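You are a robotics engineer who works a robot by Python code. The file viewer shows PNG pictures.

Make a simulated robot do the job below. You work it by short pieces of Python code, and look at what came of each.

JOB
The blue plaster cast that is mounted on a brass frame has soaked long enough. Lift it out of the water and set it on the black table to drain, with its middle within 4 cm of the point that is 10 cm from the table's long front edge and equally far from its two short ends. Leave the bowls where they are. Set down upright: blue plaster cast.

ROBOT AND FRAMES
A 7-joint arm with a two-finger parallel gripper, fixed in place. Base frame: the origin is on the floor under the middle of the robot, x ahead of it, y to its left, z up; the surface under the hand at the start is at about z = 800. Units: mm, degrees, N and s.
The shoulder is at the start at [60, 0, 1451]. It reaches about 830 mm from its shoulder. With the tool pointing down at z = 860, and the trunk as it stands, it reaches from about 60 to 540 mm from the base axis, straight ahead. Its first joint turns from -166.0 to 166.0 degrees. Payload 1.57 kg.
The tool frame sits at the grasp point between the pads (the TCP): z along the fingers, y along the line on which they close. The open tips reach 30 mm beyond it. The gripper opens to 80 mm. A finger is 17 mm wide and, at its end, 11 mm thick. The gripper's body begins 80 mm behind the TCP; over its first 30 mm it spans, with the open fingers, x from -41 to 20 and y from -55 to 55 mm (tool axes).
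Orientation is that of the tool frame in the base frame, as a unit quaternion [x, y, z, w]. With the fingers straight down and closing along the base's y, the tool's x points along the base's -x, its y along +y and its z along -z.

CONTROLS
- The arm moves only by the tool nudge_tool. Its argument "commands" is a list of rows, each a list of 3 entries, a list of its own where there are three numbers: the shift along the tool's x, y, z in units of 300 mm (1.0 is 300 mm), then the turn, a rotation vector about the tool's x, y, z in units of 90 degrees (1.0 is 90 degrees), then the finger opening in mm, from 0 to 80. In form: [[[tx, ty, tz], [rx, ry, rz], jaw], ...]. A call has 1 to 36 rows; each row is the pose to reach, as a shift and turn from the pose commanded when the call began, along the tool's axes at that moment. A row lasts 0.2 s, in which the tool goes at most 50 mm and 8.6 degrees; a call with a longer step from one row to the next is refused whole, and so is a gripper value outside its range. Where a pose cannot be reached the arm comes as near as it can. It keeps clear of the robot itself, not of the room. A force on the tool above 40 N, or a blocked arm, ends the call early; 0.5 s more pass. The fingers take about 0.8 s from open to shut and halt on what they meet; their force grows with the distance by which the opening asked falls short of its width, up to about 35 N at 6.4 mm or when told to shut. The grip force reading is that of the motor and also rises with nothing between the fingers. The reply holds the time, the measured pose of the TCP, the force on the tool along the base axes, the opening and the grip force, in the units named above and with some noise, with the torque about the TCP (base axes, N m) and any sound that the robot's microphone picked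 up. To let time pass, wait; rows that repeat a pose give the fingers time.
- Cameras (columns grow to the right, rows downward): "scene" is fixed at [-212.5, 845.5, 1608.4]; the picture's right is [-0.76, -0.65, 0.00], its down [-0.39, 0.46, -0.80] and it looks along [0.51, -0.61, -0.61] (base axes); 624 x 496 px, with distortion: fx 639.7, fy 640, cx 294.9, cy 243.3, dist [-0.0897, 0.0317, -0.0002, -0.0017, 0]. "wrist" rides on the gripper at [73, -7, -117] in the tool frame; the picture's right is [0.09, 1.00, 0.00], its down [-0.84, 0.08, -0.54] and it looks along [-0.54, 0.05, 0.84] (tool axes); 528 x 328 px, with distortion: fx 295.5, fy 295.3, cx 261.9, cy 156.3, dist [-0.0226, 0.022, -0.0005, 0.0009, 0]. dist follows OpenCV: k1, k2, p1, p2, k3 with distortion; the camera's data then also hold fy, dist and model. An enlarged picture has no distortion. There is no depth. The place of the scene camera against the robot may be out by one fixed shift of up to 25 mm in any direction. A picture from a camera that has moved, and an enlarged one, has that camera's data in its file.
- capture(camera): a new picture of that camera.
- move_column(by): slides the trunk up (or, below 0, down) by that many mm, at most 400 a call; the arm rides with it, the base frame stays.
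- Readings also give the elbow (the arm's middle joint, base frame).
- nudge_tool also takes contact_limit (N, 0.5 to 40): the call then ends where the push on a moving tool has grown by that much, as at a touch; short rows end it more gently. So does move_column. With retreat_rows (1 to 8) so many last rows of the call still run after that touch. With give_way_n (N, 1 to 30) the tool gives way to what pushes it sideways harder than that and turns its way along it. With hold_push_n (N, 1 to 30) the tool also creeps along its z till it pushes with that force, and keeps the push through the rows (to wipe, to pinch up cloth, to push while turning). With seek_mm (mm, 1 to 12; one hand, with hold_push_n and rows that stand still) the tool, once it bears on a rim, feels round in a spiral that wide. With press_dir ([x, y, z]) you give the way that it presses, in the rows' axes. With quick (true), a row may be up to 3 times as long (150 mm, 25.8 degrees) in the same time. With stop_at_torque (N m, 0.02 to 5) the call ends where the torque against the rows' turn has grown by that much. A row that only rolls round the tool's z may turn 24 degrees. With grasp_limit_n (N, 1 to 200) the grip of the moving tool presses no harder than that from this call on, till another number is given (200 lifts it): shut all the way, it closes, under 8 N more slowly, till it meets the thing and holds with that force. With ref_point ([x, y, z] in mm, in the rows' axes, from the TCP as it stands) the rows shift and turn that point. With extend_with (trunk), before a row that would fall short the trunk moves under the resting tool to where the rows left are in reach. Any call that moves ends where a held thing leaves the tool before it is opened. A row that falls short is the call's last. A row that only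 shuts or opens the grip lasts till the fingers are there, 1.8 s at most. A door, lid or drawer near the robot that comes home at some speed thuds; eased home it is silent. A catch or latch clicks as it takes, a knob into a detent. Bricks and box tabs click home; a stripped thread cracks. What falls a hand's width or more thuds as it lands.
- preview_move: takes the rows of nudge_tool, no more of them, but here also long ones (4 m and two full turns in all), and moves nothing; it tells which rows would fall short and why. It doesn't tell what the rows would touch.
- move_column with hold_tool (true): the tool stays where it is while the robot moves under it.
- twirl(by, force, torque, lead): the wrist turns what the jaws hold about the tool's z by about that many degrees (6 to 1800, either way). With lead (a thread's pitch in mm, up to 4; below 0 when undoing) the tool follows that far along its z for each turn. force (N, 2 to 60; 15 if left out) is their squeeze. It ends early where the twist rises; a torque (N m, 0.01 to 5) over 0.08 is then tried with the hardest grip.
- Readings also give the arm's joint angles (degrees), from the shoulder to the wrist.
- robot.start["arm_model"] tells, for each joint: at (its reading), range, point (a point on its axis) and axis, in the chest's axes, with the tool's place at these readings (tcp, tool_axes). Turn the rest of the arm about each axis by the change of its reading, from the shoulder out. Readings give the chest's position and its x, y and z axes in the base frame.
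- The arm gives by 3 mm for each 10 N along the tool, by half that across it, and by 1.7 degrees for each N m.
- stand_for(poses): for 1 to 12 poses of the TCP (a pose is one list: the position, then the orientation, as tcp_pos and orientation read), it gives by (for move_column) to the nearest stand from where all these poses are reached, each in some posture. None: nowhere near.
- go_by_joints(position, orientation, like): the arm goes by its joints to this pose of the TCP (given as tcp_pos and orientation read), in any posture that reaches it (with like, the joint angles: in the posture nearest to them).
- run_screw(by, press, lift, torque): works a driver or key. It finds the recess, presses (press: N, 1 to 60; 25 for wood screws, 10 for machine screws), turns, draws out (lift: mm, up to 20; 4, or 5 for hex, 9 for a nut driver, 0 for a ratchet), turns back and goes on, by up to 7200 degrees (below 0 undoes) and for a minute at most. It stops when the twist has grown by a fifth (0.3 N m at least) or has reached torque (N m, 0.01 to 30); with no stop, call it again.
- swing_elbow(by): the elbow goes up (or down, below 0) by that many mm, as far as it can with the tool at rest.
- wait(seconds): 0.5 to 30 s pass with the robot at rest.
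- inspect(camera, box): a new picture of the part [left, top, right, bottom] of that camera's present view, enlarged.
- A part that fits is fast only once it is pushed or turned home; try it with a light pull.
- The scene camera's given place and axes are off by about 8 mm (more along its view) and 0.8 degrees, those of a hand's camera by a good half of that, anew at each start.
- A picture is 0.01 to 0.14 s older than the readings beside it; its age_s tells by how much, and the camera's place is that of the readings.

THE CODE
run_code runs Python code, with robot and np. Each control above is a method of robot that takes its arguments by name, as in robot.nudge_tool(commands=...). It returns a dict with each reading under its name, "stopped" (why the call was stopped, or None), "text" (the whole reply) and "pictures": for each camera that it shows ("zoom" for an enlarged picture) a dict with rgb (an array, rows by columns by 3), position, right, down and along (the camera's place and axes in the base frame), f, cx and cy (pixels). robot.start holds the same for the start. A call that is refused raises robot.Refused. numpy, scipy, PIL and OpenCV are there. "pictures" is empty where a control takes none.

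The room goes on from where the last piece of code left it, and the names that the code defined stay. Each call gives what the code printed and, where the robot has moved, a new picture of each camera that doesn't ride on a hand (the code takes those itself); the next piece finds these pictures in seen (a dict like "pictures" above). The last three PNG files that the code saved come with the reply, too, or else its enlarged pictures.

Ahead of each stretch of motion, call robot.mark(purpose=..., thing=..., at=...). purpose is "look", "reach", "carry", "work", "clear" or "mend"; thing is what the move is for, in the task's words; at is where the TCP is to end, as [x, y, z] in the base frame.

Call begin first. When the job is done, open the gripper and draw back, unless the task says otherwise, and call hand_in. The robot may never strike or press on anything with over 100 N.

Request:
begin()

```text
The code runs in /workdir/runs/start0.
clock: 0.0
tcp_pos: [494.6, -14.3, 1061.2]
orientation: [0.0, 1.0, 0.0, 0.0]
contact_force: [0.2, -0.2, 0.2]
ft_torque: [-0.04, 0.01, 0.04]
grip_width: 79.8
gripper_force: 0.1
joint angles: [15.1, 24.9, -17.6, 90.6, 8.0, -114.3, 4.2]
elbow: [209.5, -33.8, 1191.1]
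trunk travel left (down, up): [-826.0, 164.0]
chest position: [0.2, 0.1, 1450.7]
chest axes: [[1.0, 0.0004, 0.0], [-0.0004, 1.0, 0.0], [0.0, 0.0, 1.0]]
at 0 s; pictures: scene
```

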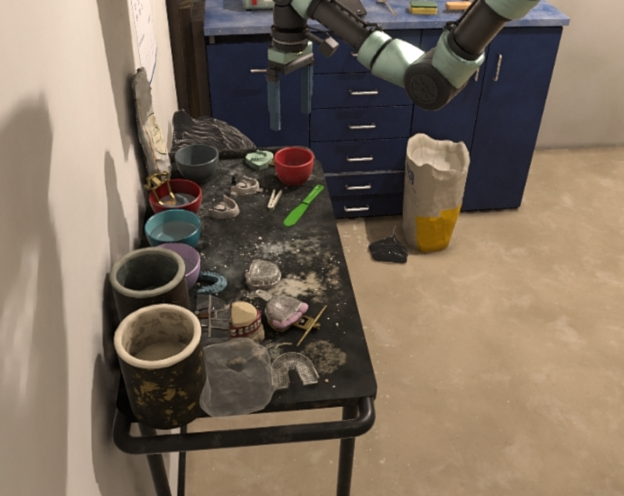

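```python
from PIL import Image
import cv2
print(robot.start.keys())
print(robot.start['arm_model'])
r=robot.capture(camera='wrist'); w0=r['pictures']['wrist']
print({k:v for k,v in w0.items() if k!='rgb'})
Image.fromarray(w0['rgb']).resize((1056,656),Image.LANCZOS).save('w0.png')
r=robot.inspect(camera='scene',box=[125,135,245,255]); z=r['pictures']['zoom']; z1=z
print({k:v for k,v in z.items() if k!='rgb'}, z['rgb'].shape)
Image.fromarray(z['rgb']).save('z1.png')
r=robot.inspect(camera='scene',box=[90,120,410,470]); z2=r['pictures']['zoom']
Image.fromarray(z2['rgb']).save('z2.png')
print({k:v for k,v in z2.items() if k!='rgb'}, z2['rgb'].shape)
```

```text
dict_keys(['stopped', 'text', 'clock', 'tcp_pos', 'orientation', 'contact_force', 'ft_torque', 'grip_width', 'gripper_force', 'joint angles', 'elbow', 'trunk travel left (down, up)', 'chest position', 'chest axes', 'pictures', 'arm_model'])
{'at': [15.15, 24.92, -17.61, 90.58, 8.03, -114.25, 4.21], 'range': [[-164.0, 164.0], [-66.0, 124.0], [-147.0, 147.0], [2.0, 147.0], [-164.0, 164.0], [-115.0, 115.0], [-172.0, 172.0]], 'point': [[60.0, 0.0, 90.0], [60.0, 0.0, 0.0], [96.6, -9.9, -81.6], [209.6, -31.0, -259.9], [309.5, -27.9, -247.8], [495.0, -14.1, -164.0], [495.0, -14.2, -234.0]], 'axis': [[0.0, 0.0, -1.0], [-0.2613, -0.9653, 0.0], [0.4067, -0.1101, -0.9069], [0.0158, -0.9917, 0.1275], [0.9093, 0.0673, 0.4107], [0.0738, -0.9973, 0.0001], [0.0, -0.0001, -1.0]], 'slides': [False, False, False, False, False, False, False], 'tcp': [495.0, -14.2, -389.0], 'tool_axes': [[-1.0, -0.0004, 0.0], [-0.0004, 1.0, -0.0001], [0.0, -0.0001, -1.0]]}
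{'position': array([ 421.5,  -21. , 1179.7]), 'right': array([-0.0932,  0.9957, -0.001 ]), 'down': array([0.8378, 0.0789, 0.5402]), 'along': array([ 0.538 ,  0.0496, -0.8415]), 'f': 295.5, 'cx': 261.9, 'cy': 156.3, 'fy': 295.3, 'dist': array([-0.0226,  0.022 , -0.0005,  0.0009,  0.    ]), 'model': 'radial', 'age_s': 0.091}
{'position': array([-212.5,  845.5, 1608.4]), 'right': array([-0.7631, -0.6462,  0.    ]), 'down': array([-0.3911,  0.4618, -0.7961]), 'along': array([ 0.5145, -0.6075, -0.6051]), 'f': 2627.8, 'cx': 765.9, 'cy': 448.1, 'age_s': 0.098} (497, 624, 3)
{'position': array([-212.5,  845.5, 1608.4]), 'right': array([-0.7631, -0.6462,  0.    ]), 'down': array([-0.3911,  0.4618, -0.7961]), 'along': array([ 0.5145, -0.6075, -0.6051]), 'f': 893.7, 'cx': 375.9, 'cy': 174.0, 'age_s': 0.098} (497, 624, 3)
at 0 s; pictures: w0.png, z1.png, z2.png
```

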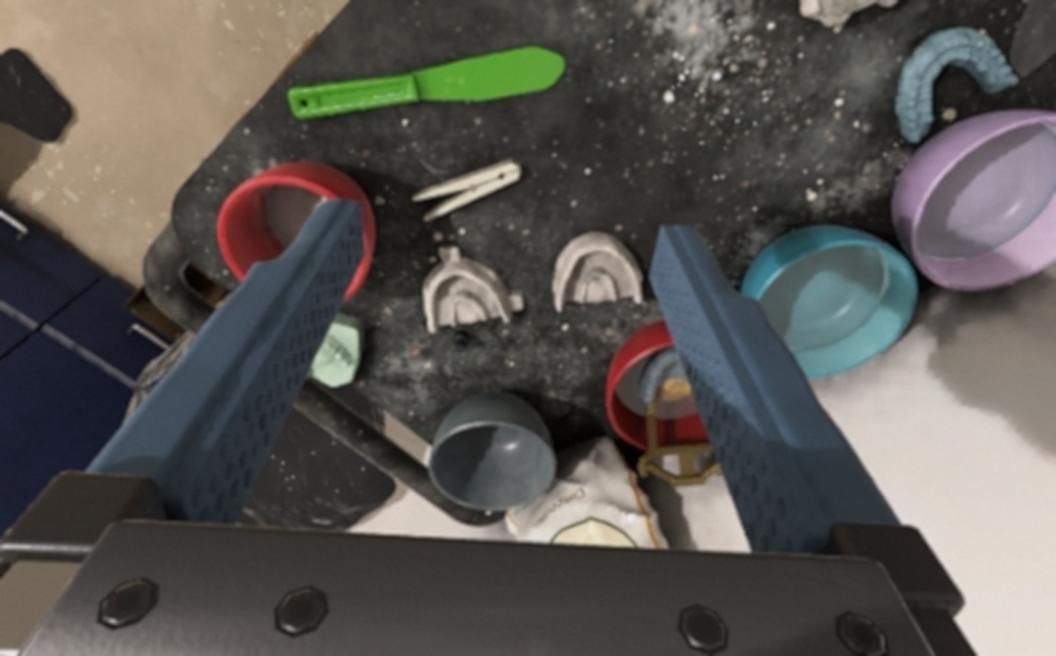

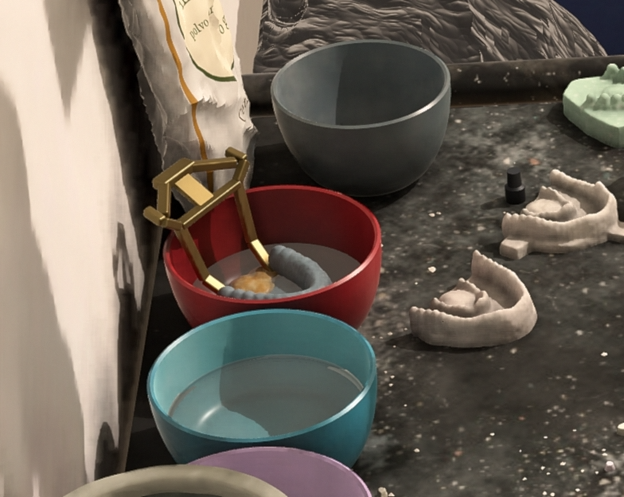

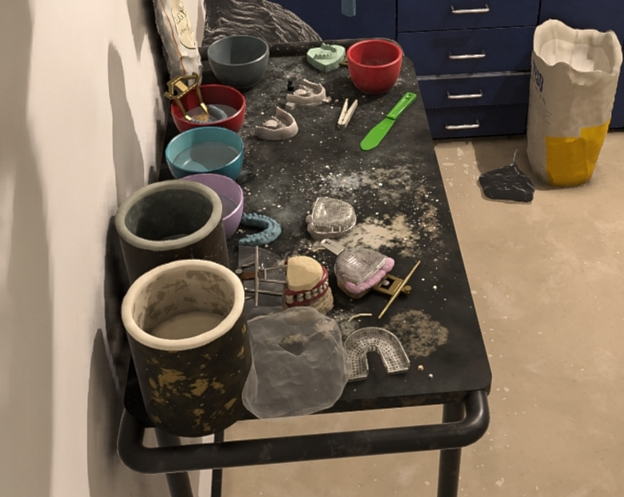

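```python
r=robot.inspect(camera='scene',box=[135,160,215,224]); z3=r['pictures']['zoom']
Image.fromarray(z3['rgb']).resize((1248,994),Image.LANCZOS).save('z3.png')
print({k:v for k,v in z3.items() if k!='rgb'}, z3['rgb'].shape)
r=robot.inspect(camera='wrist',box=[275,150,405,260]); z4=r['pictures']['zoom']
print({k:v for k,v in z4.items() if k!='rgb'}, z4['rgb'].shape)
im=Image.fromarray(z4['rgb']); im.resize((im.width*2,im.height*2),Image.LANCZOS).save('z4.png')
s0=robot.capture(camera='scene')['pictures']['scene']
Image.fromarray(s0['rgb']).resize((1248,992),Image.LANCZOS).save('s0.png')
```

```text
{'position': array([-212.5,  845.5, 1608.4]), 'right': array([-0.7631, -0.6462,  0.    ]), 'down': array([-0.3911,  0.4618, -0.7961]), 'along': array([ 0.5145, -0.6075, -0.6051]), 'f': 4928.9, 'cx': 1239.4, 'cy': 645.1, 'age_s': 0.098} (497, 624, 3)
{'position': array([ 421.5,  -21. , 1179.7]), 'right': array([-0.0932,  0.9957, -0.001 ]), 'down': array([0.8378, 0.0789, 0.5402]), 'along': array([ 0.538 ,  0.0496, -0.8415]), 'f': 876.9, 'cx': 31.3, 'cy': 18.7, 'age_s': 0.091} (328, 528, 3)
at 0 s; pictures: z3.png, z4.png, s0.png
```

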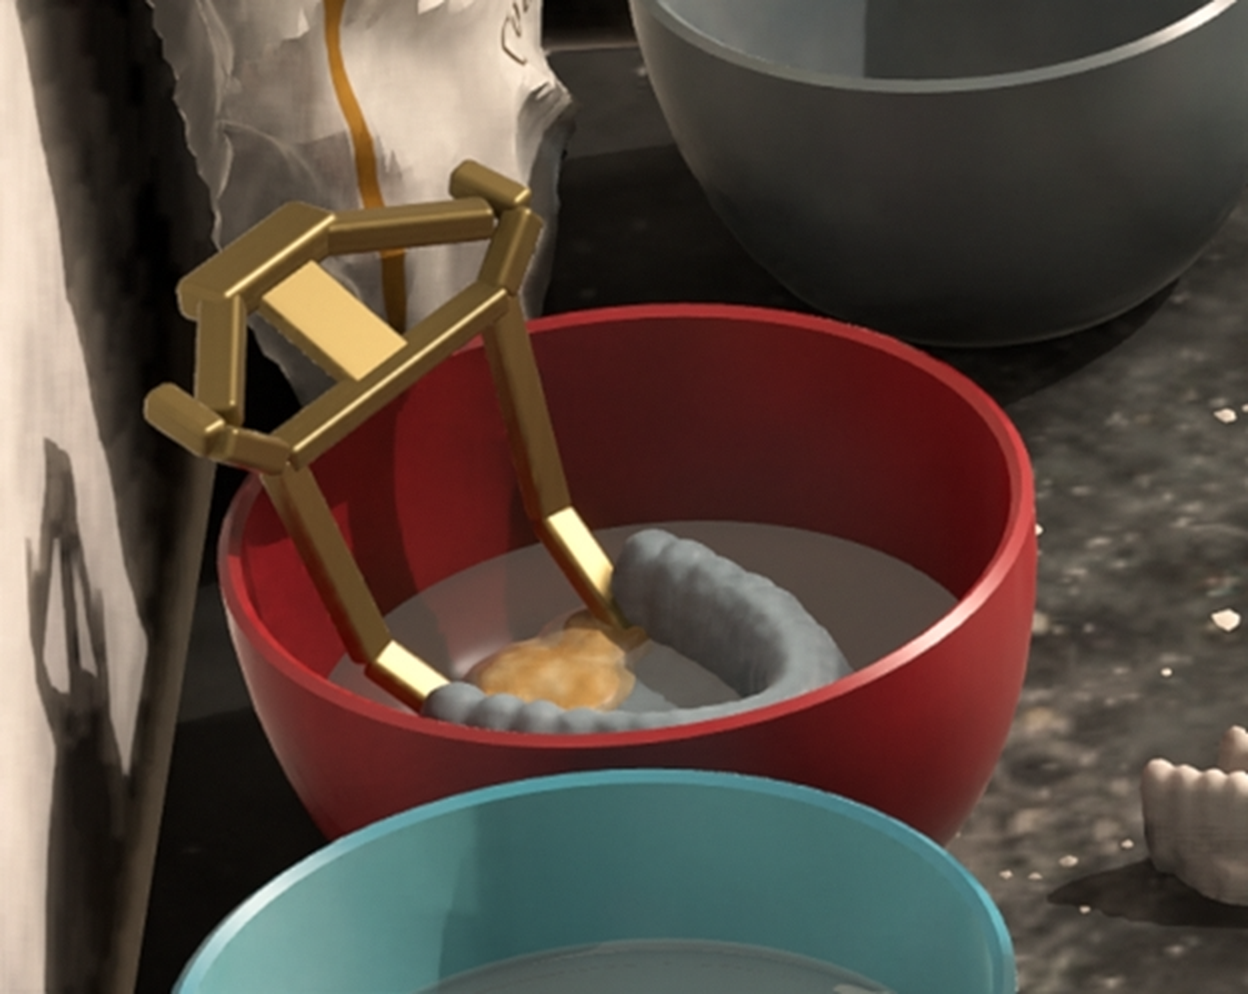

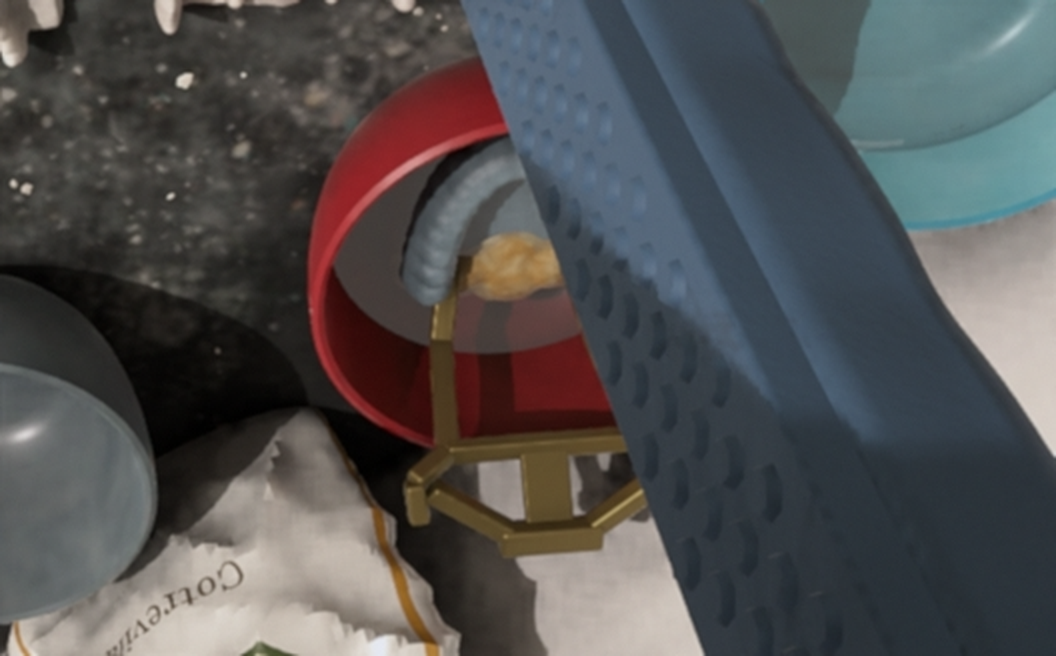

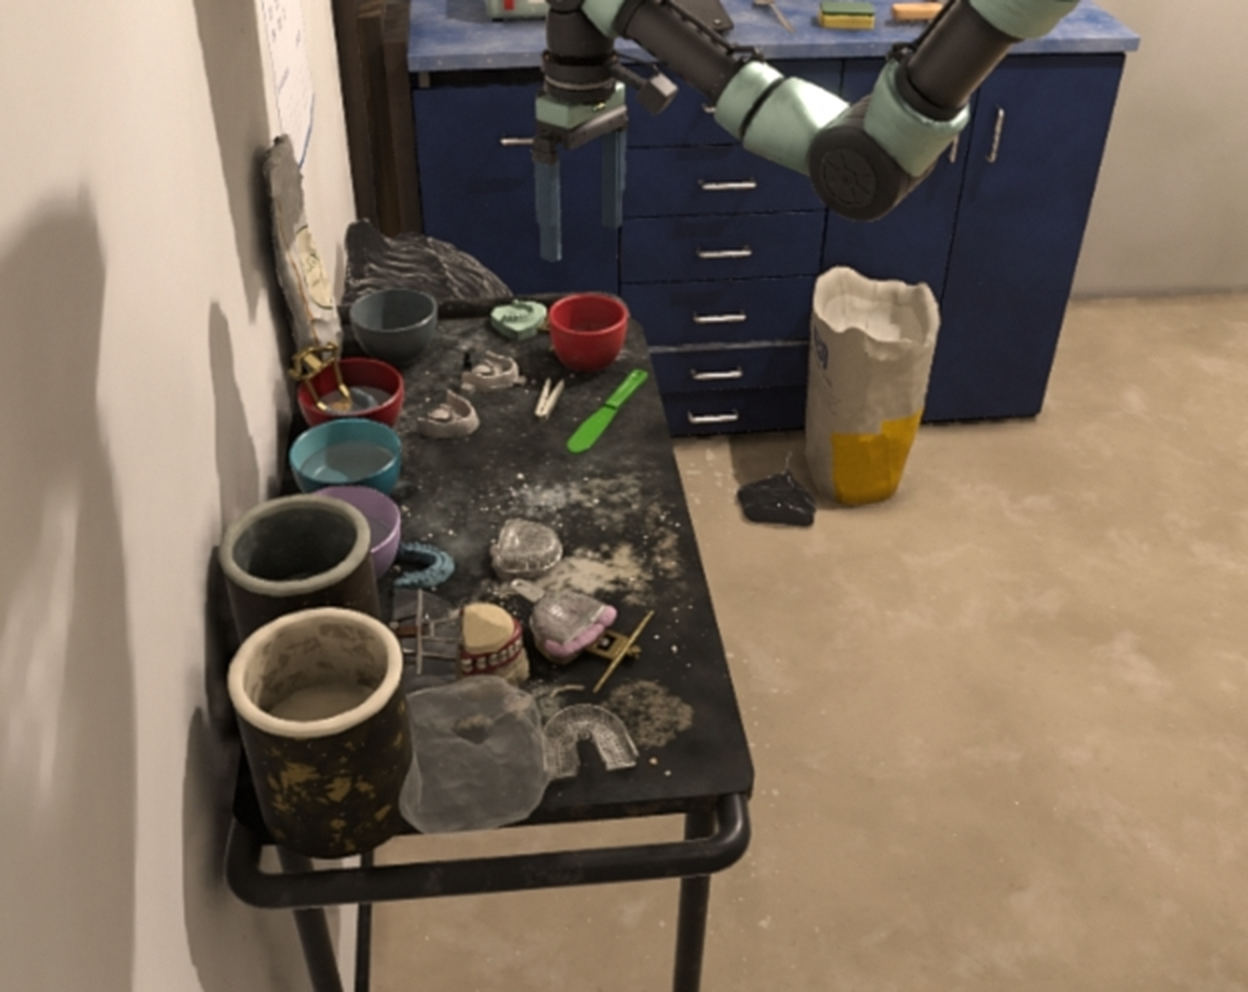

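```python
from scipy.spatial.transform import Rotation as Rot
np.set_printoptions(precision=1,suppress=True)
def camR(c): return np.array([c['right'],c['down'],c['along']]).T
def ray(c,u,v):
    if 'dist' in c and c['dist'] is not None:
        K=np.array([[c['f'],0,c['cx']],[0,c.get('fy',c['f']),c['cy']],[0,0,1]])
        x,y=cv2.undistortPoints(np.array([[[u,v]]],float),K,np.array(c['dist']))[0,0]
    else: x,y=(u-c['cx'])/c['f'],(v-c['cy'])/c['f']
    d=camR(c)@np.array([x,y,1]); return np.array(c['position'],float),d/np.linalg.norm(d)
def ray2(c,u,v,s=2): return ray(c,(u+.5)/s-.5,(v+.5)/s-.5)
def onz(r,z=800):
    o,d=r; return o+d*(z-o[2])/d[2]
def tri(*rs):
    A=sum(np.eye(3)-np.outer(d,d) for o,d in rs); b=sum((np.eye(3)-np.outer(d,d))@o for o,d in rs)
    p=np.linalg.solve(A,b); return p,np.array([np.linalg.norm(np.cross(p-o,d)) for o,d in rs])
def proj(c,P):
    P=np.atleast_2d(P).astype(float); q=(P-c['position'])@camR(c)
    if 'dist' in c and c['dist'] is not None:
        K=np.array([[c['f'],0,c['cx']],[0,c.get('fy',c['f']),c['cy']],[0,0,1]])
        return cv2.projectPoints(q,np.zeros(3),np.zeros(3),K,np.array(c['dist']))[0][:,0]
    return np.c_[q[:,0]/q[:,2]*c['f']+c['cx'],q[:,1]/q[:,2]*c['f']+c['cy']]
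for n,a,b in [('pin tip',(462,175),(420,518)),('pin base',(520,198),(414,485)),('cross R',(503,297),(447,452)),('knee R',(557,514),(442,341)),('top R',(315,215),(503,545)),('top L',(190,290),(602,538)),('plate bottom',(383,362),(545,455)),('cast endR',(645,545),(425,290)),('wax',(555,670),(513,265))]:
    print(n,*tri(ray2(z3,*a),ray2(z4,*b)))
for n,a,b in [('spat tip',(572,450),(565,66)),('spat hole',(640,374),(301,102)),('peg tip',(541,415),(520,170)),('white chip',(521,478),(670,96))]:
    print(n,*tri(ray2(s0,*a),ray2(w0,*b)))
for p in [(640,325),(670,435),(710,600),(753,775),(745,793),(500,826),(235,815)]:
    print(p,onz(ray2(s0,*p)))
for p in [(350,0),(290,65),(200,165),(172,210),(200,255),(420,425)]:
    print(p,onz(ray2(w0,*p)))
def zoom(cam,box,name,s=2):
    z=robot.inspect(camera=cam,box=box)['pictures']['zoom']
    im=Image.fromarray(z['rgb']); im.resize((im.width*s,im.height*s),Image.LANCZOS).save(name); return z
za=zoom('scene',[220,135,340,231],'za.png')
zb=zoom('wrist',[60,0,300,200],'zb.png')
zc=zoom('scene',[240,30,340,140],'zc.png')
```

```text
pin tip [774.4 106.5 876.2] [17.5 17.5]
pin base [764.9 103.5 874.5] [18. 18.]
cross R [760.1 112.7 865.5] [17.1 17.1]
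knee R [749.3 115.2 835.3] [17.5 17.5]
top R [779.8 129.1 878.1] [17.1 17.1]
top L [775.3 154.3 878.6] [17.9 17.9]
plate bottom [756.5 137.3 867.7] [17.1 17.1]
cast endR [736.3 109.  831.8] [18.7 18.7]
wax [729.7 132.7 825.9] [18.3 18.3]
spat tip [494.8  16.1 824.5] [15.8 15.8]
spat hole [ 521.6 -129.1  841.4] [13.9 13.9]
peg tip [557.5  -4.6 828.4] [16.1 16.1]
white chip [507.8  81.3 816.4] [16.3 16.3]
(640, 325) [ 644.5 -263.   800. ]
(670, 435) [469.1 -95.5 800. ]
(710, 600) [276.3  94.8 800. ]
(753, 775) [125.3 242.6 800. ]
(745, 793) [119.7 261.9 800. ]
(500, 826) [246.8 411.7 800. ]
(235, 815) [412.5 540.2 800. ]
(350, 0) [ 461.6 -117.9  800. ]
(290, 65) [ 500.1 -156.3  800. ]
(200, 165) [ 568.5 -223.2  800. ]
(172, 210) [ 602.9 -249.   800. ]
(200, 255) [ 636.6 -236.7  800. ]
(420, 425) [788.2 -78.3 800. ]
at 0 s; pictures: za.png, zb.png, zc.png
```

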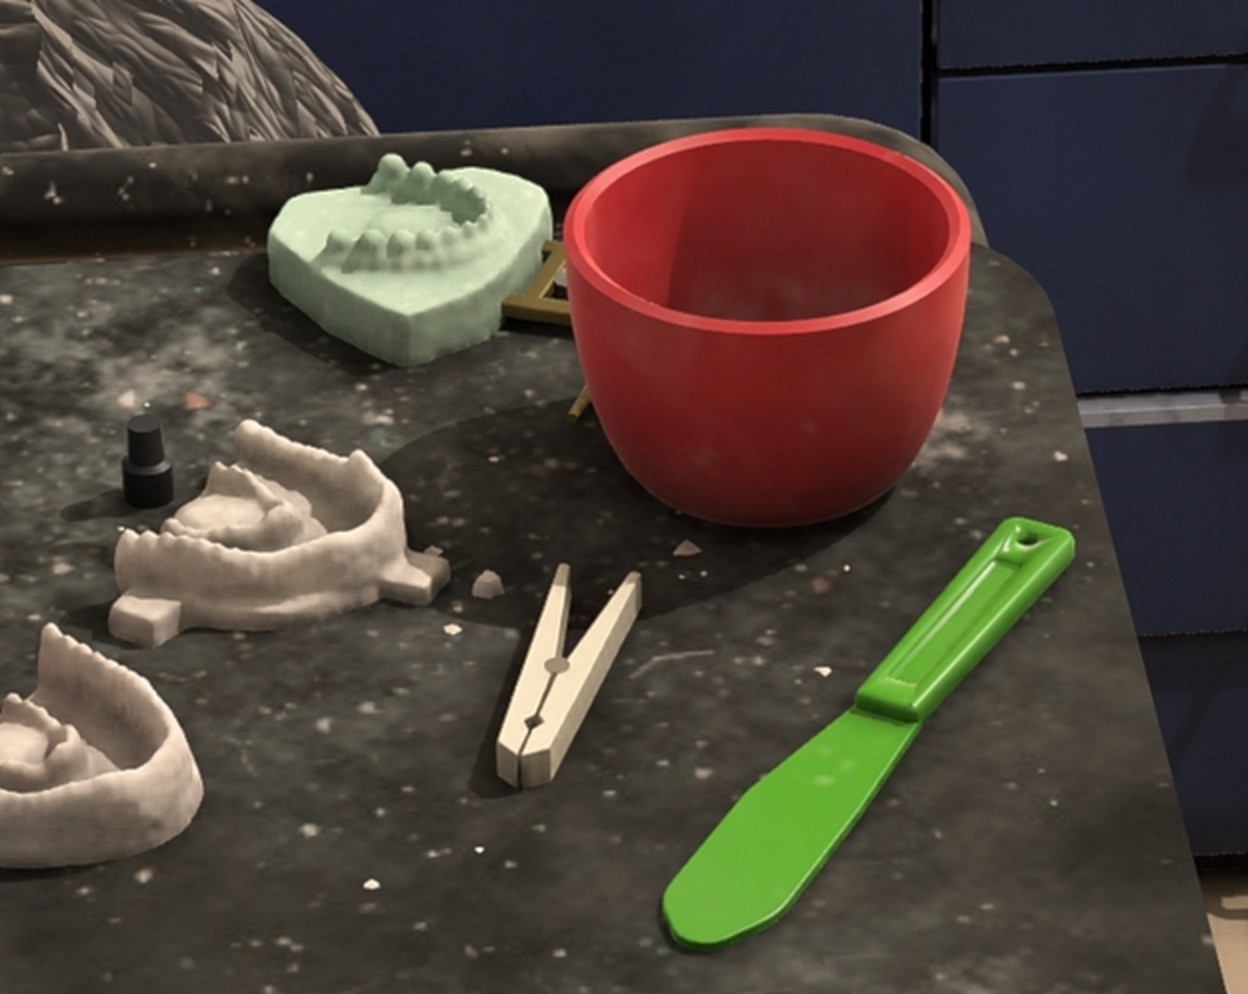

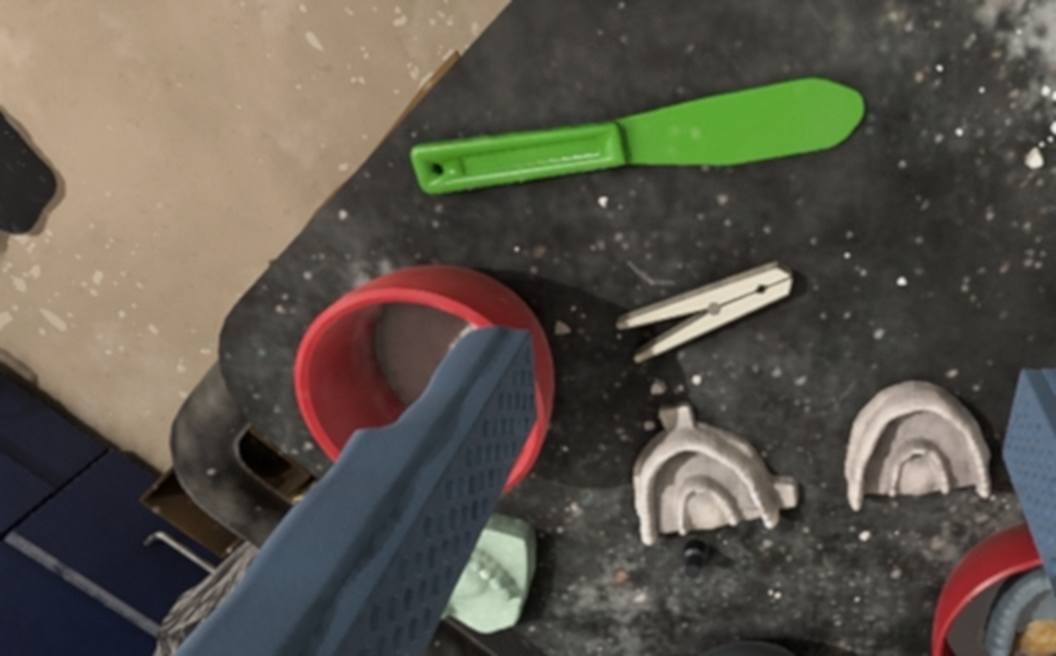

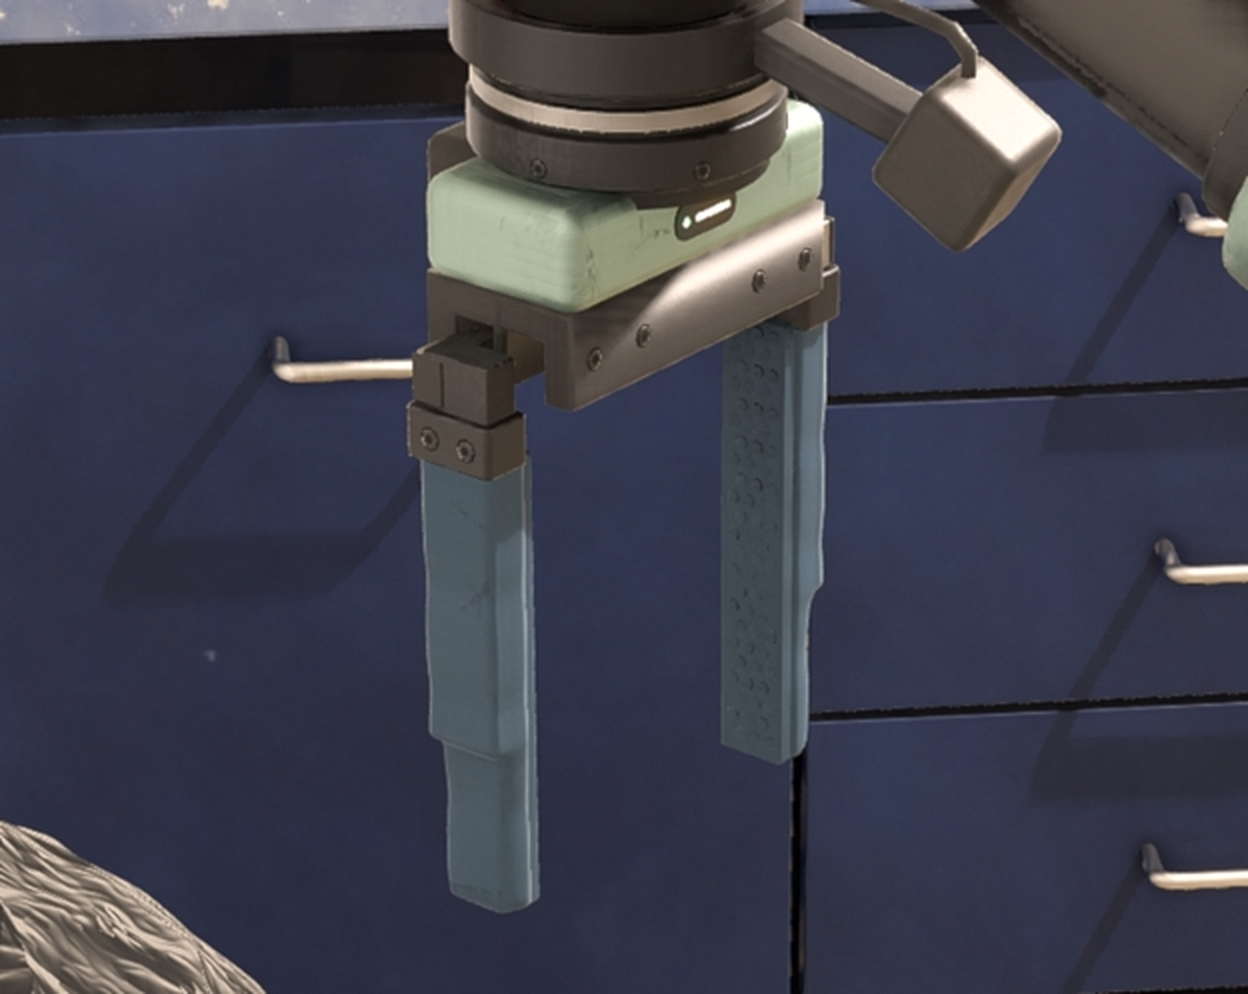

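```python
zd=zoom('scene',[190,215,310,311],'zd.png')
ze=zoom('wrist',[290,0,528,148],'ze.png')
zf=zoom('wrist',[140,75,380,175],'zf.png')
```

```text
at 0 s; pictures: zd.png, ze.png, zf.png
```

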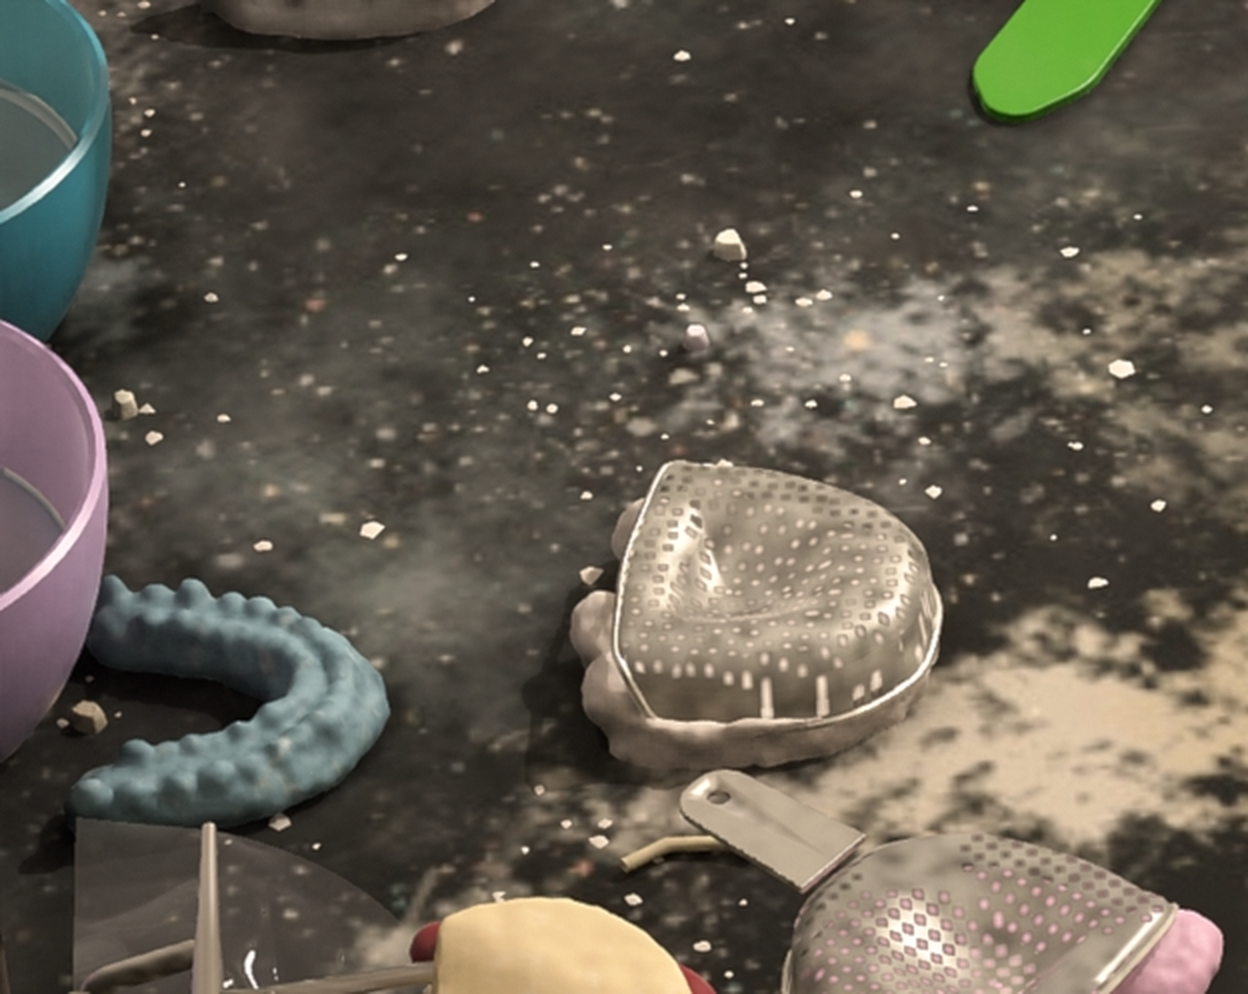

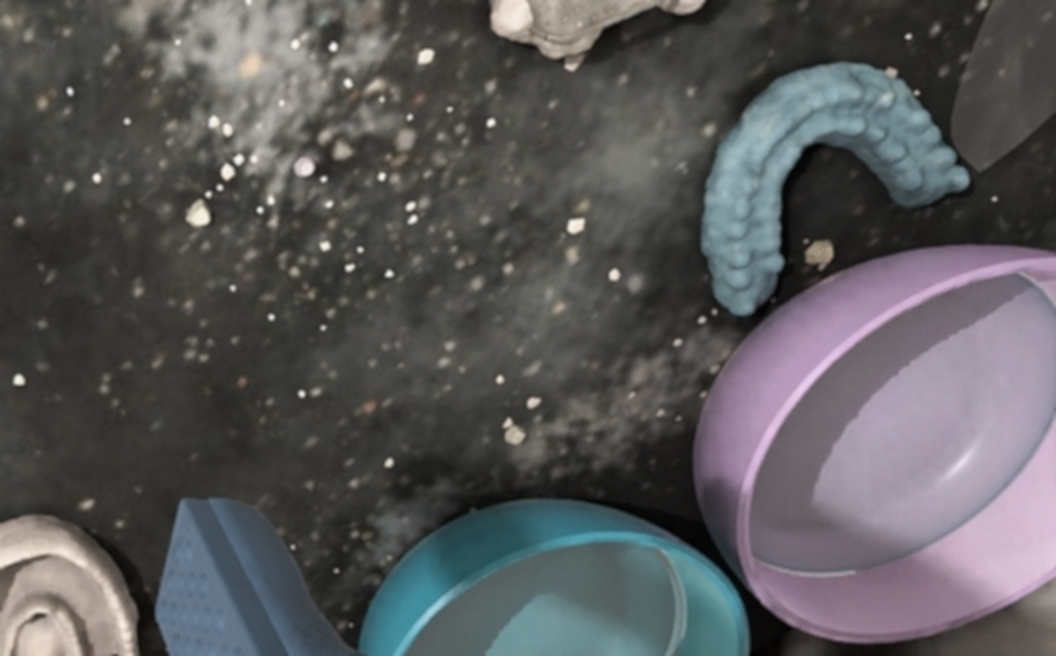

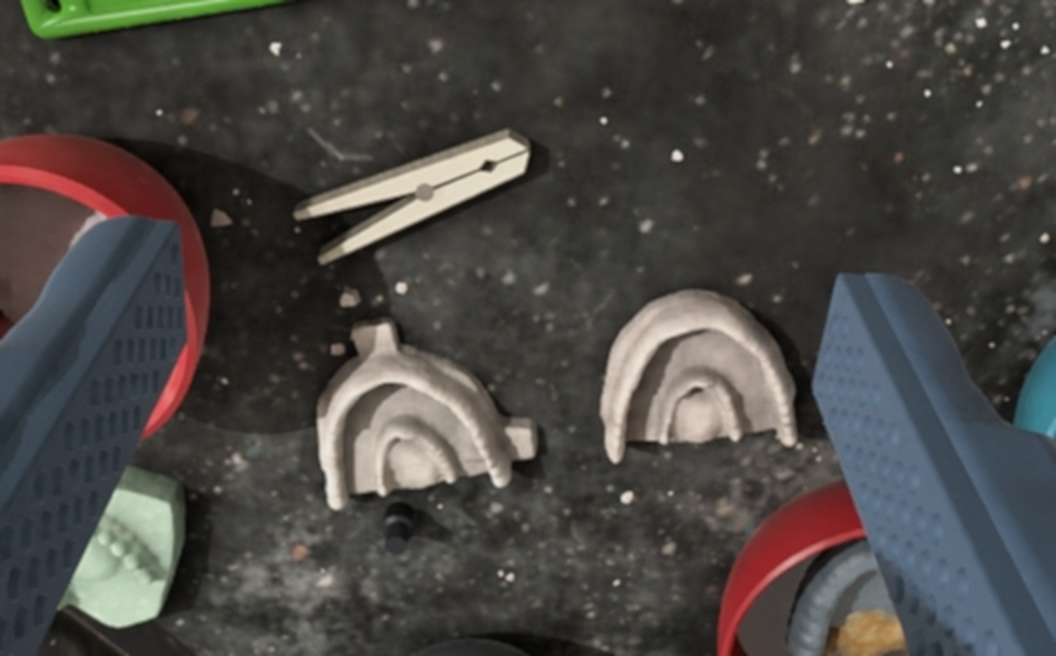

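```python
zg=zoom('scene',[230,300,390,440],'zg.png')
zh=zoom('scene',[190,0,580,260],'zh.png')
zi=zoom('scene',[100,50,260,230],'zi.png')
```

```text
at 0 s; pictures: zg.png, zh.png, zi.png
```

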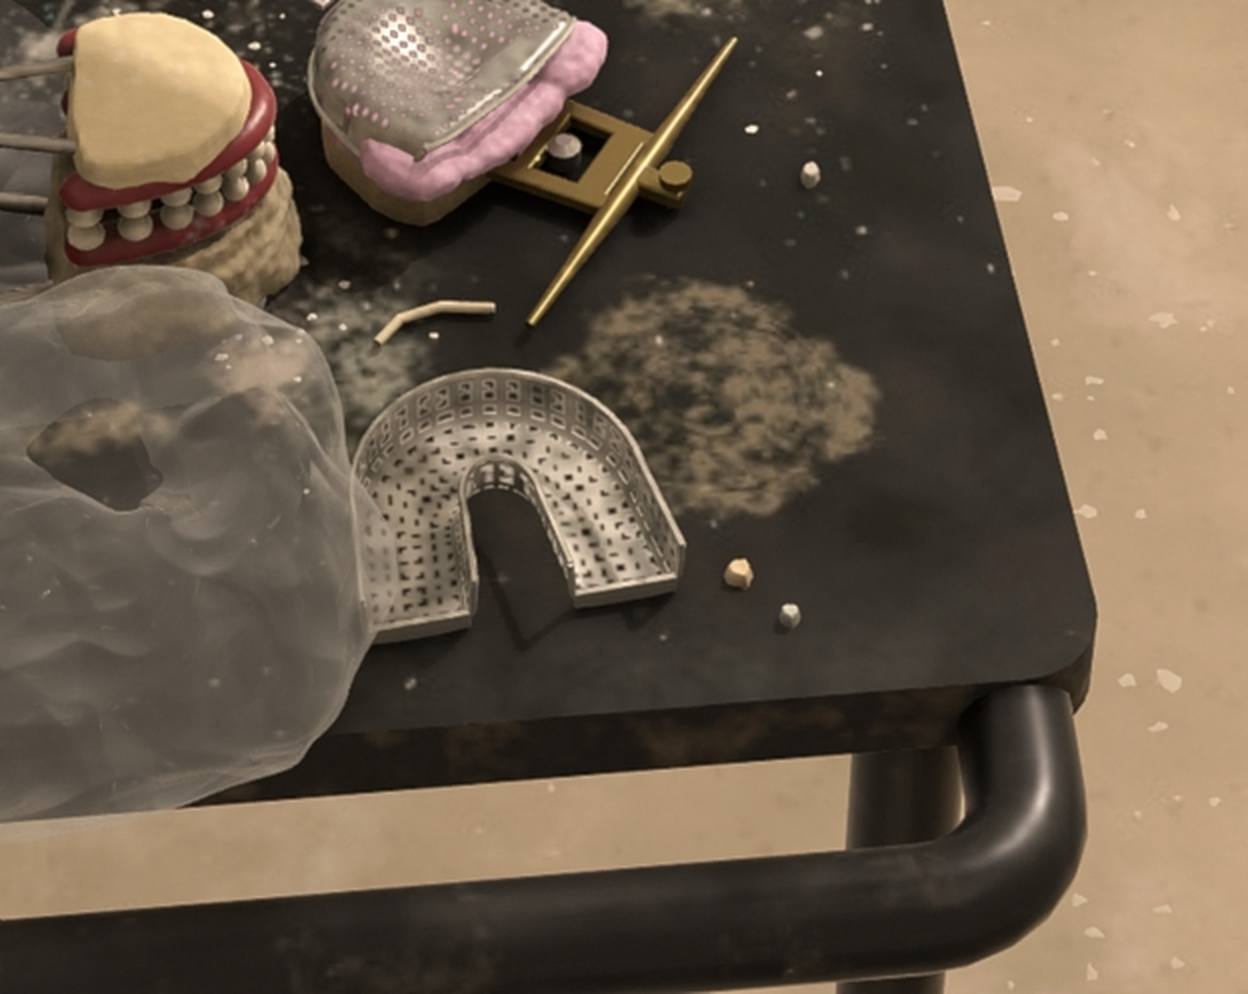

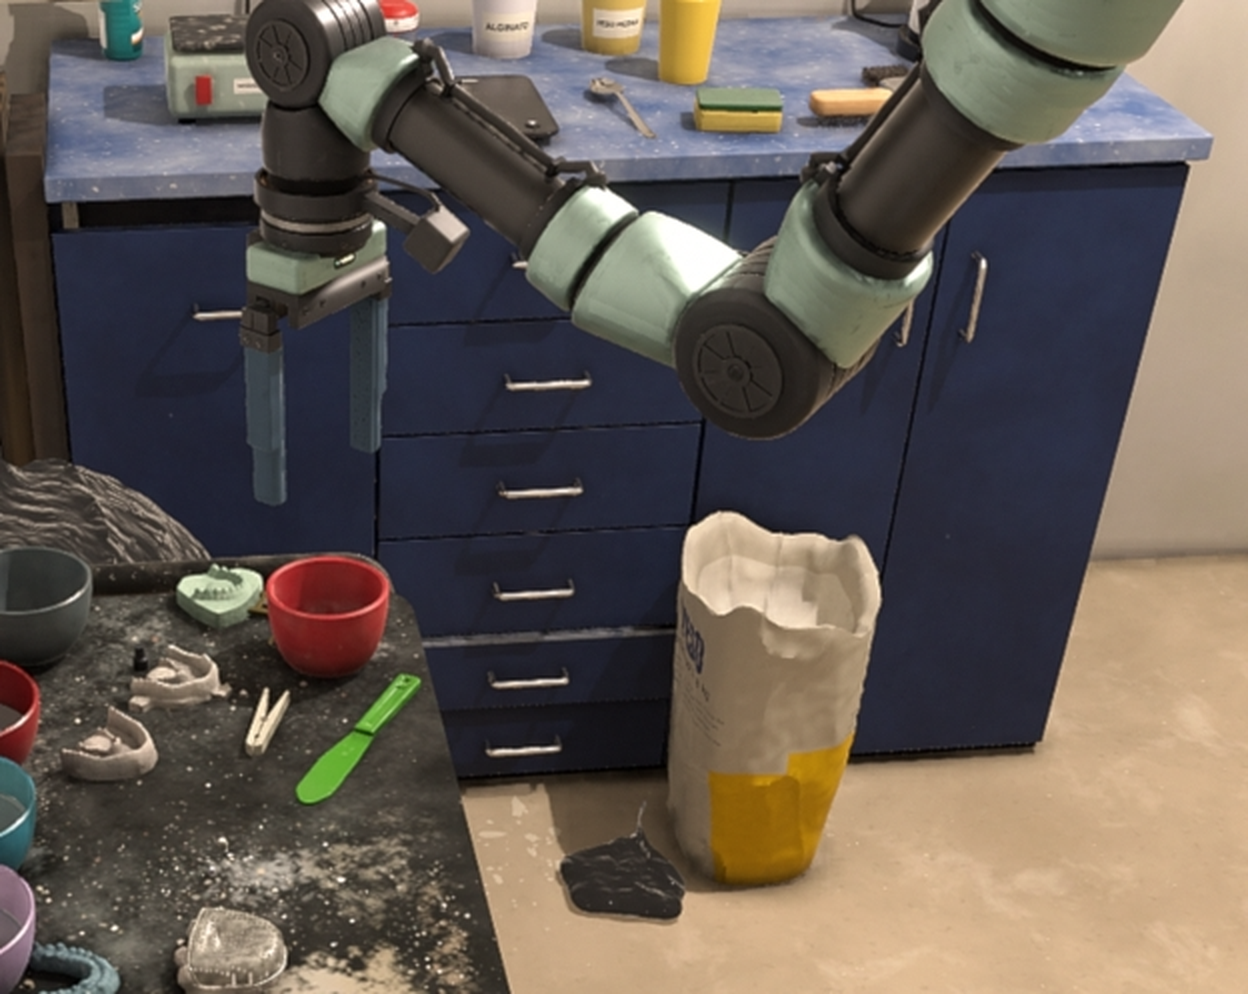

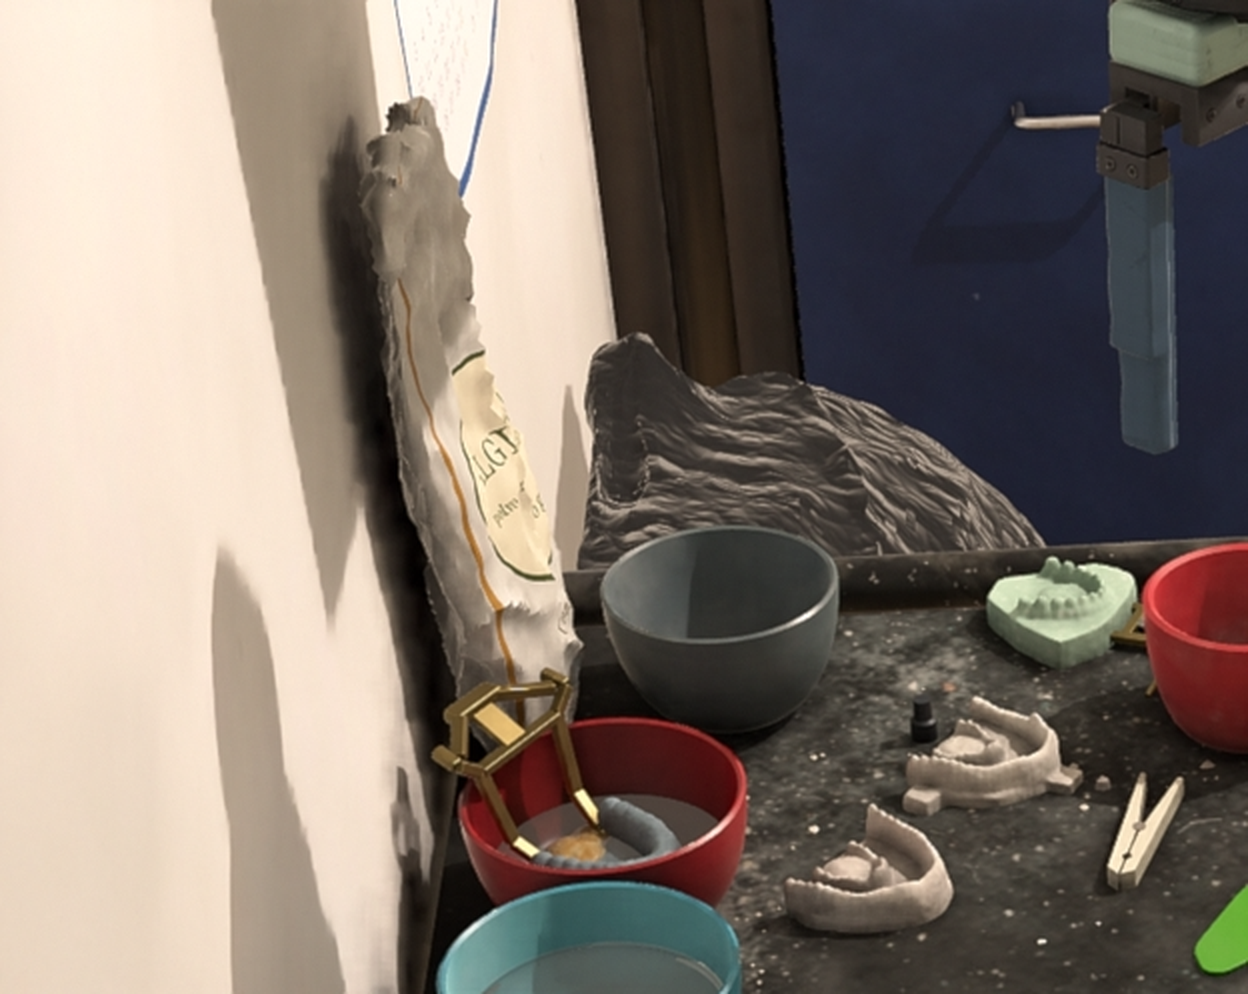

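```python
from scipy.optimize import least_squares
T0=(np.array(robot.start['tcp_pos']),Rot.from_quat(robot.start['orientation']).as_matrix())
for c in (w0,z4,zb,ze,zf): c['T']=T0
def corr(c,x):
    c2=dict(c)
    if 'T' in c:
        Rt=c['T'][1]; dp=Rt@x[6:9]; dR=Rot.from_rotvec(Rt@np.radians(x[9:12])).as_matrix()
    else: dp=x[0:3]; dR=Rot.from_rotvec(np.radians(x[3:6])).as_matrix()
    c2['position']=c['position']+dp
    for k in ('right','down','along'): c2[k]=dR@c[k]
    return c2
def p2(c,P): return (proj(c,P)+.5)*2-.5
specks=[[(zd,a),(ze,b)] for a,b in [((682,56),(19,380)),((856,194),(97,178)),((973,208),(70,91)),((895,236),(127,121)),((855,340),(250,65)),((401,257),(302,394)),((211,297),(389,463)),((372,529),(575,226)),((263,546),(614,274)),((153,437),(533,402)),((223,418),(500,380)),((586,495),(491,122)),((316,846),(908,37)),((578,331),(325,246)),((483,369),(389,273))]]
specks+=[[(za,a),(zb,b)] for a,b in [((1060,456),(343,214)),((823,671),(603,201)),((847,568),(517,249)),((821,584),(540,252)),((452,629),(697,380)),((371,884),(901,282)),((479,849),(835,254)),((195,401),(621,576))]]
specks+=[[(zi,(814,829)),(zf,(627,497))]]
free={n:[(z3,a),(z4,b)] for n,a,b in [('pin tip',(462,175),(420,518)),('pin base',(520,198),(414,485)),('cross R',(503,297),(447,452)),('knee R',(557,514),(442,341)),('top R',(315,215),(503,545)),('top L',(190,290),(602,538)),('cast endR',(645,545),(425,290)),('wax',(555,670),(513,265))]}
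fing=[(zf,T0,(1,1),(838,274)),(zf,T0,(-1,1),(813,385)),(zf,T0,(1,-1),(178,224)),(zf,T0,(-1,-1),(187,340)),(zc,T0,(1,-1),(782,764)),(zc,T0,(-1,-1),(722,744))]
verts=[(zh,(1187,168),(1040,740)),(zi,(577,0),(617,335)),(zh,(731,185),(695,520))]
def res(x,verbose=False):
    r=[x[0:3]/16,x[3:6]/0.6,x[6:9]/3.5,x[9:12]/0.35,[(x[12]-800)/4,(x[13]-8)/1,(x[14]-30)/1,(x[15]-40)/0.5]]
    for ob in specks:
        cs=[corr(c,x) for c,_ in ob]
        P=np.mean([onz(ray2(c,*uv),x[12]+.3) for c,(_,uv) in zip(cs,ob)],0)
        e=np.concatenate([(p2(c,P)[0]-uv)/1.5 for c,(_,uv) in zip(cs,ob)]); r.append(e)
        if verbose: print(P,e*1.5)
    for c,T,s,uv in fing:
        P=T[0]+T[1]@np.array([s[0]*x[13],s[1]*x[15],x[14]]); e=p2(corr(c,x),P)[0]-uv; r.append(e/3)
        if verbose: print('f',e)
    for c,a,b in verts:
        c=corr(c,x); n=np.cross(ray2(c,*a)[1],ray2(c,*b)[1]); e=np.degrees(n[2]/np.linalg.norm(n)); r.append([e/0.25])
        if verbose: print('v',e)
    return np.concatenate(r)
x0=np.r_[np.zeros(12),800,8,30,40]
sol=least_squares(res,x0); X=sol.x; res(X,True)
with np.printoptions(precision=2): print(X); print(np.sqrt(np.diag(np.linalg.inv(sol.jac.T@sol.jac))))
for n,ob in free.items(): print(n,*tri(*[ray2(corr(c,X),*uv) for c,uv in ob]))
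def table(X):
    g=lambda c,uv: onz(ray2(corr(c,X),*uv),X[12])[:2]
    F=np.array([g(za,(1058,330)),g(za,(1140,640)),g(za,(1225,990)),g(zg,(944,0)),g(zg,(1020,300)),g(zg,(1093,585)),g(zb,(511,0)),g(zb,(315,215)),g(zb,(250,290))])
    m=F.mean(0); t=np.linalg.svd(F-m)[2][0]; t*=np.sign(t[1]); n=np.array([t[1],-t[0]])
    N=np.array([g(zg,(340,733)),g(zg,(700,704)),g(zg,(1000,680))]); E=np.array([g(za,(10,265)),g(za,(255,252)),g(zi,(850,613)),g(zb,(250,424)),g(zb,(310,476))])
    print('t',np.round(t,4).tolist(),'front',F@n,'near',N@t,'far',E@t)
    tg=n*((F@n).mean()+100)+t*((N@t).mean()+(E@t).mean())/2
    print('target',tg); return t,n,tg
tt,nn,tg=table(X)
for uv in [(212,470),(135,985),(190,470),(105,985)]:
    print('back',onz(ray2(corr(z3,X),*uv),X[12])[:2]@nn)
```

```text
[552.7  37.  799.3] [-0.6  0.3 -0.6  0.3]
[493.7  50.  799.3] [-0.9  0.2 -0.5  0.1]
[472.6  38.8 799.3] [-1.1  0.4 -0.9  0.1]
[478.5  55.6 799.3] [-0.7  0.  -0.3  0.1]
[462.4  85.6 799.3] [ 0.9 -0.2  0.4  1. ]
[549.5 122.7 799.3] [-1.   0.3 -0.6  0.1]
[569.1 155.6 799.3] [-0.5  0.4 -0.6  0.4]
[494.6 186.6 799.3] [-0.7 -0.1 -0.1 -0. ]
[506.7 202.9 799.3] [ 0.4 -0.2  0.2  0.5]
[546.1 193.4 799.3] [ 0.3  0.3 -0.3  0.8]
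[540.1 180.9 799.3] [-0.7  0.2 -0.5  0.2]
[470.3 153.7 799.3] [-0.1  0.1 -0.1  0.5]
[440.4 255.6 799.3] [-0.4 -1.   0.9 -0.5]
[506.1 117.9 799.3] [-0.7 -0.  -0.2  0.1]
[512.  138.3 799.3] [-0.3  0.1 -0.3  0.4]
[ 544.8 -184.4  799.3] [-0.2  0.1 -0.2  0.4]
[530.8 -83.1 799.3] [-0.1 -0.2  0.   0.3]
[ 552.7 -117.8  799.3] [-1.   0.1 -0.5  0. ]
[ 553.1 -109.   799.3] [-1.8  0.4 -1.  -0.1]
[603.6 -44.6 799.3] [-0.9  0.1 -0.4  0.1]
[552.8  36.9 799.3] [-0.2 -0.4  0.2  0.1]
[543.8  11.2 799.3] [ 7.6 -5.   5.8  0.9]
[712.2 -78.3 799.3] [ 0.4 -0.1  0.1  0.4]
[678.1  37.5 799.3] [-0.2  0.1 -0.4  0.3]
f [-0.1  1.2]
f [-1.   1.8]
f [ 1.2 -2.2]
f [ 0.  -1.2]
f [-2. -0.]
f [ 1.5 -0.5]
v 0.008089112115214092
v 0.3147529655954327
v -0.6270025855012005
[ -7.28 -11.28 -21.17   0.34   0.01  -0.64  -1.32   4.     0.83  -0.13
  -0.24   0.34 798.96   7.95  29.78  40.41]
[6.7  7.25 5.45 0.1  0.1  0.21 0.73 0.53 1.58 0.14 0.15 0.2  2.39 0.2
 0.94 0.36]
pin tip [754.6 102.4 874.7] [0. 0.]
pin base [745.8  99.6 872.7] [0.4 0.4]
cross R [741.7 108.6 863.4] [0.6 0.6]
knee R [732.9 111.3 832.2] [0.3 0.3]
top R [759.9 124.3 876.8] [0.3 0.3]
top L [756.1 148.9 877.1] [0.6 0.6]
cast endR [720.9 105.3 828. ] [0.8 0.8]
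wax [714.8 128.7 822. ] [0.4 0.4]
t [-0.7096, 0.7046] front [246.1 245.5 246.5 246.1 246.3 246.3 246.4 246.1 246.8] near [119.7 119.8 119.9] far [-627.3 -627.4 -629.5 -625.6 -628.2]
target [424.1  66.8]
back 653.4623129800174
back 652.9993583285085
back 656.6957354980725
back 657.0956169272682
at 0 s; pictures: none, as the robot has not moved
```

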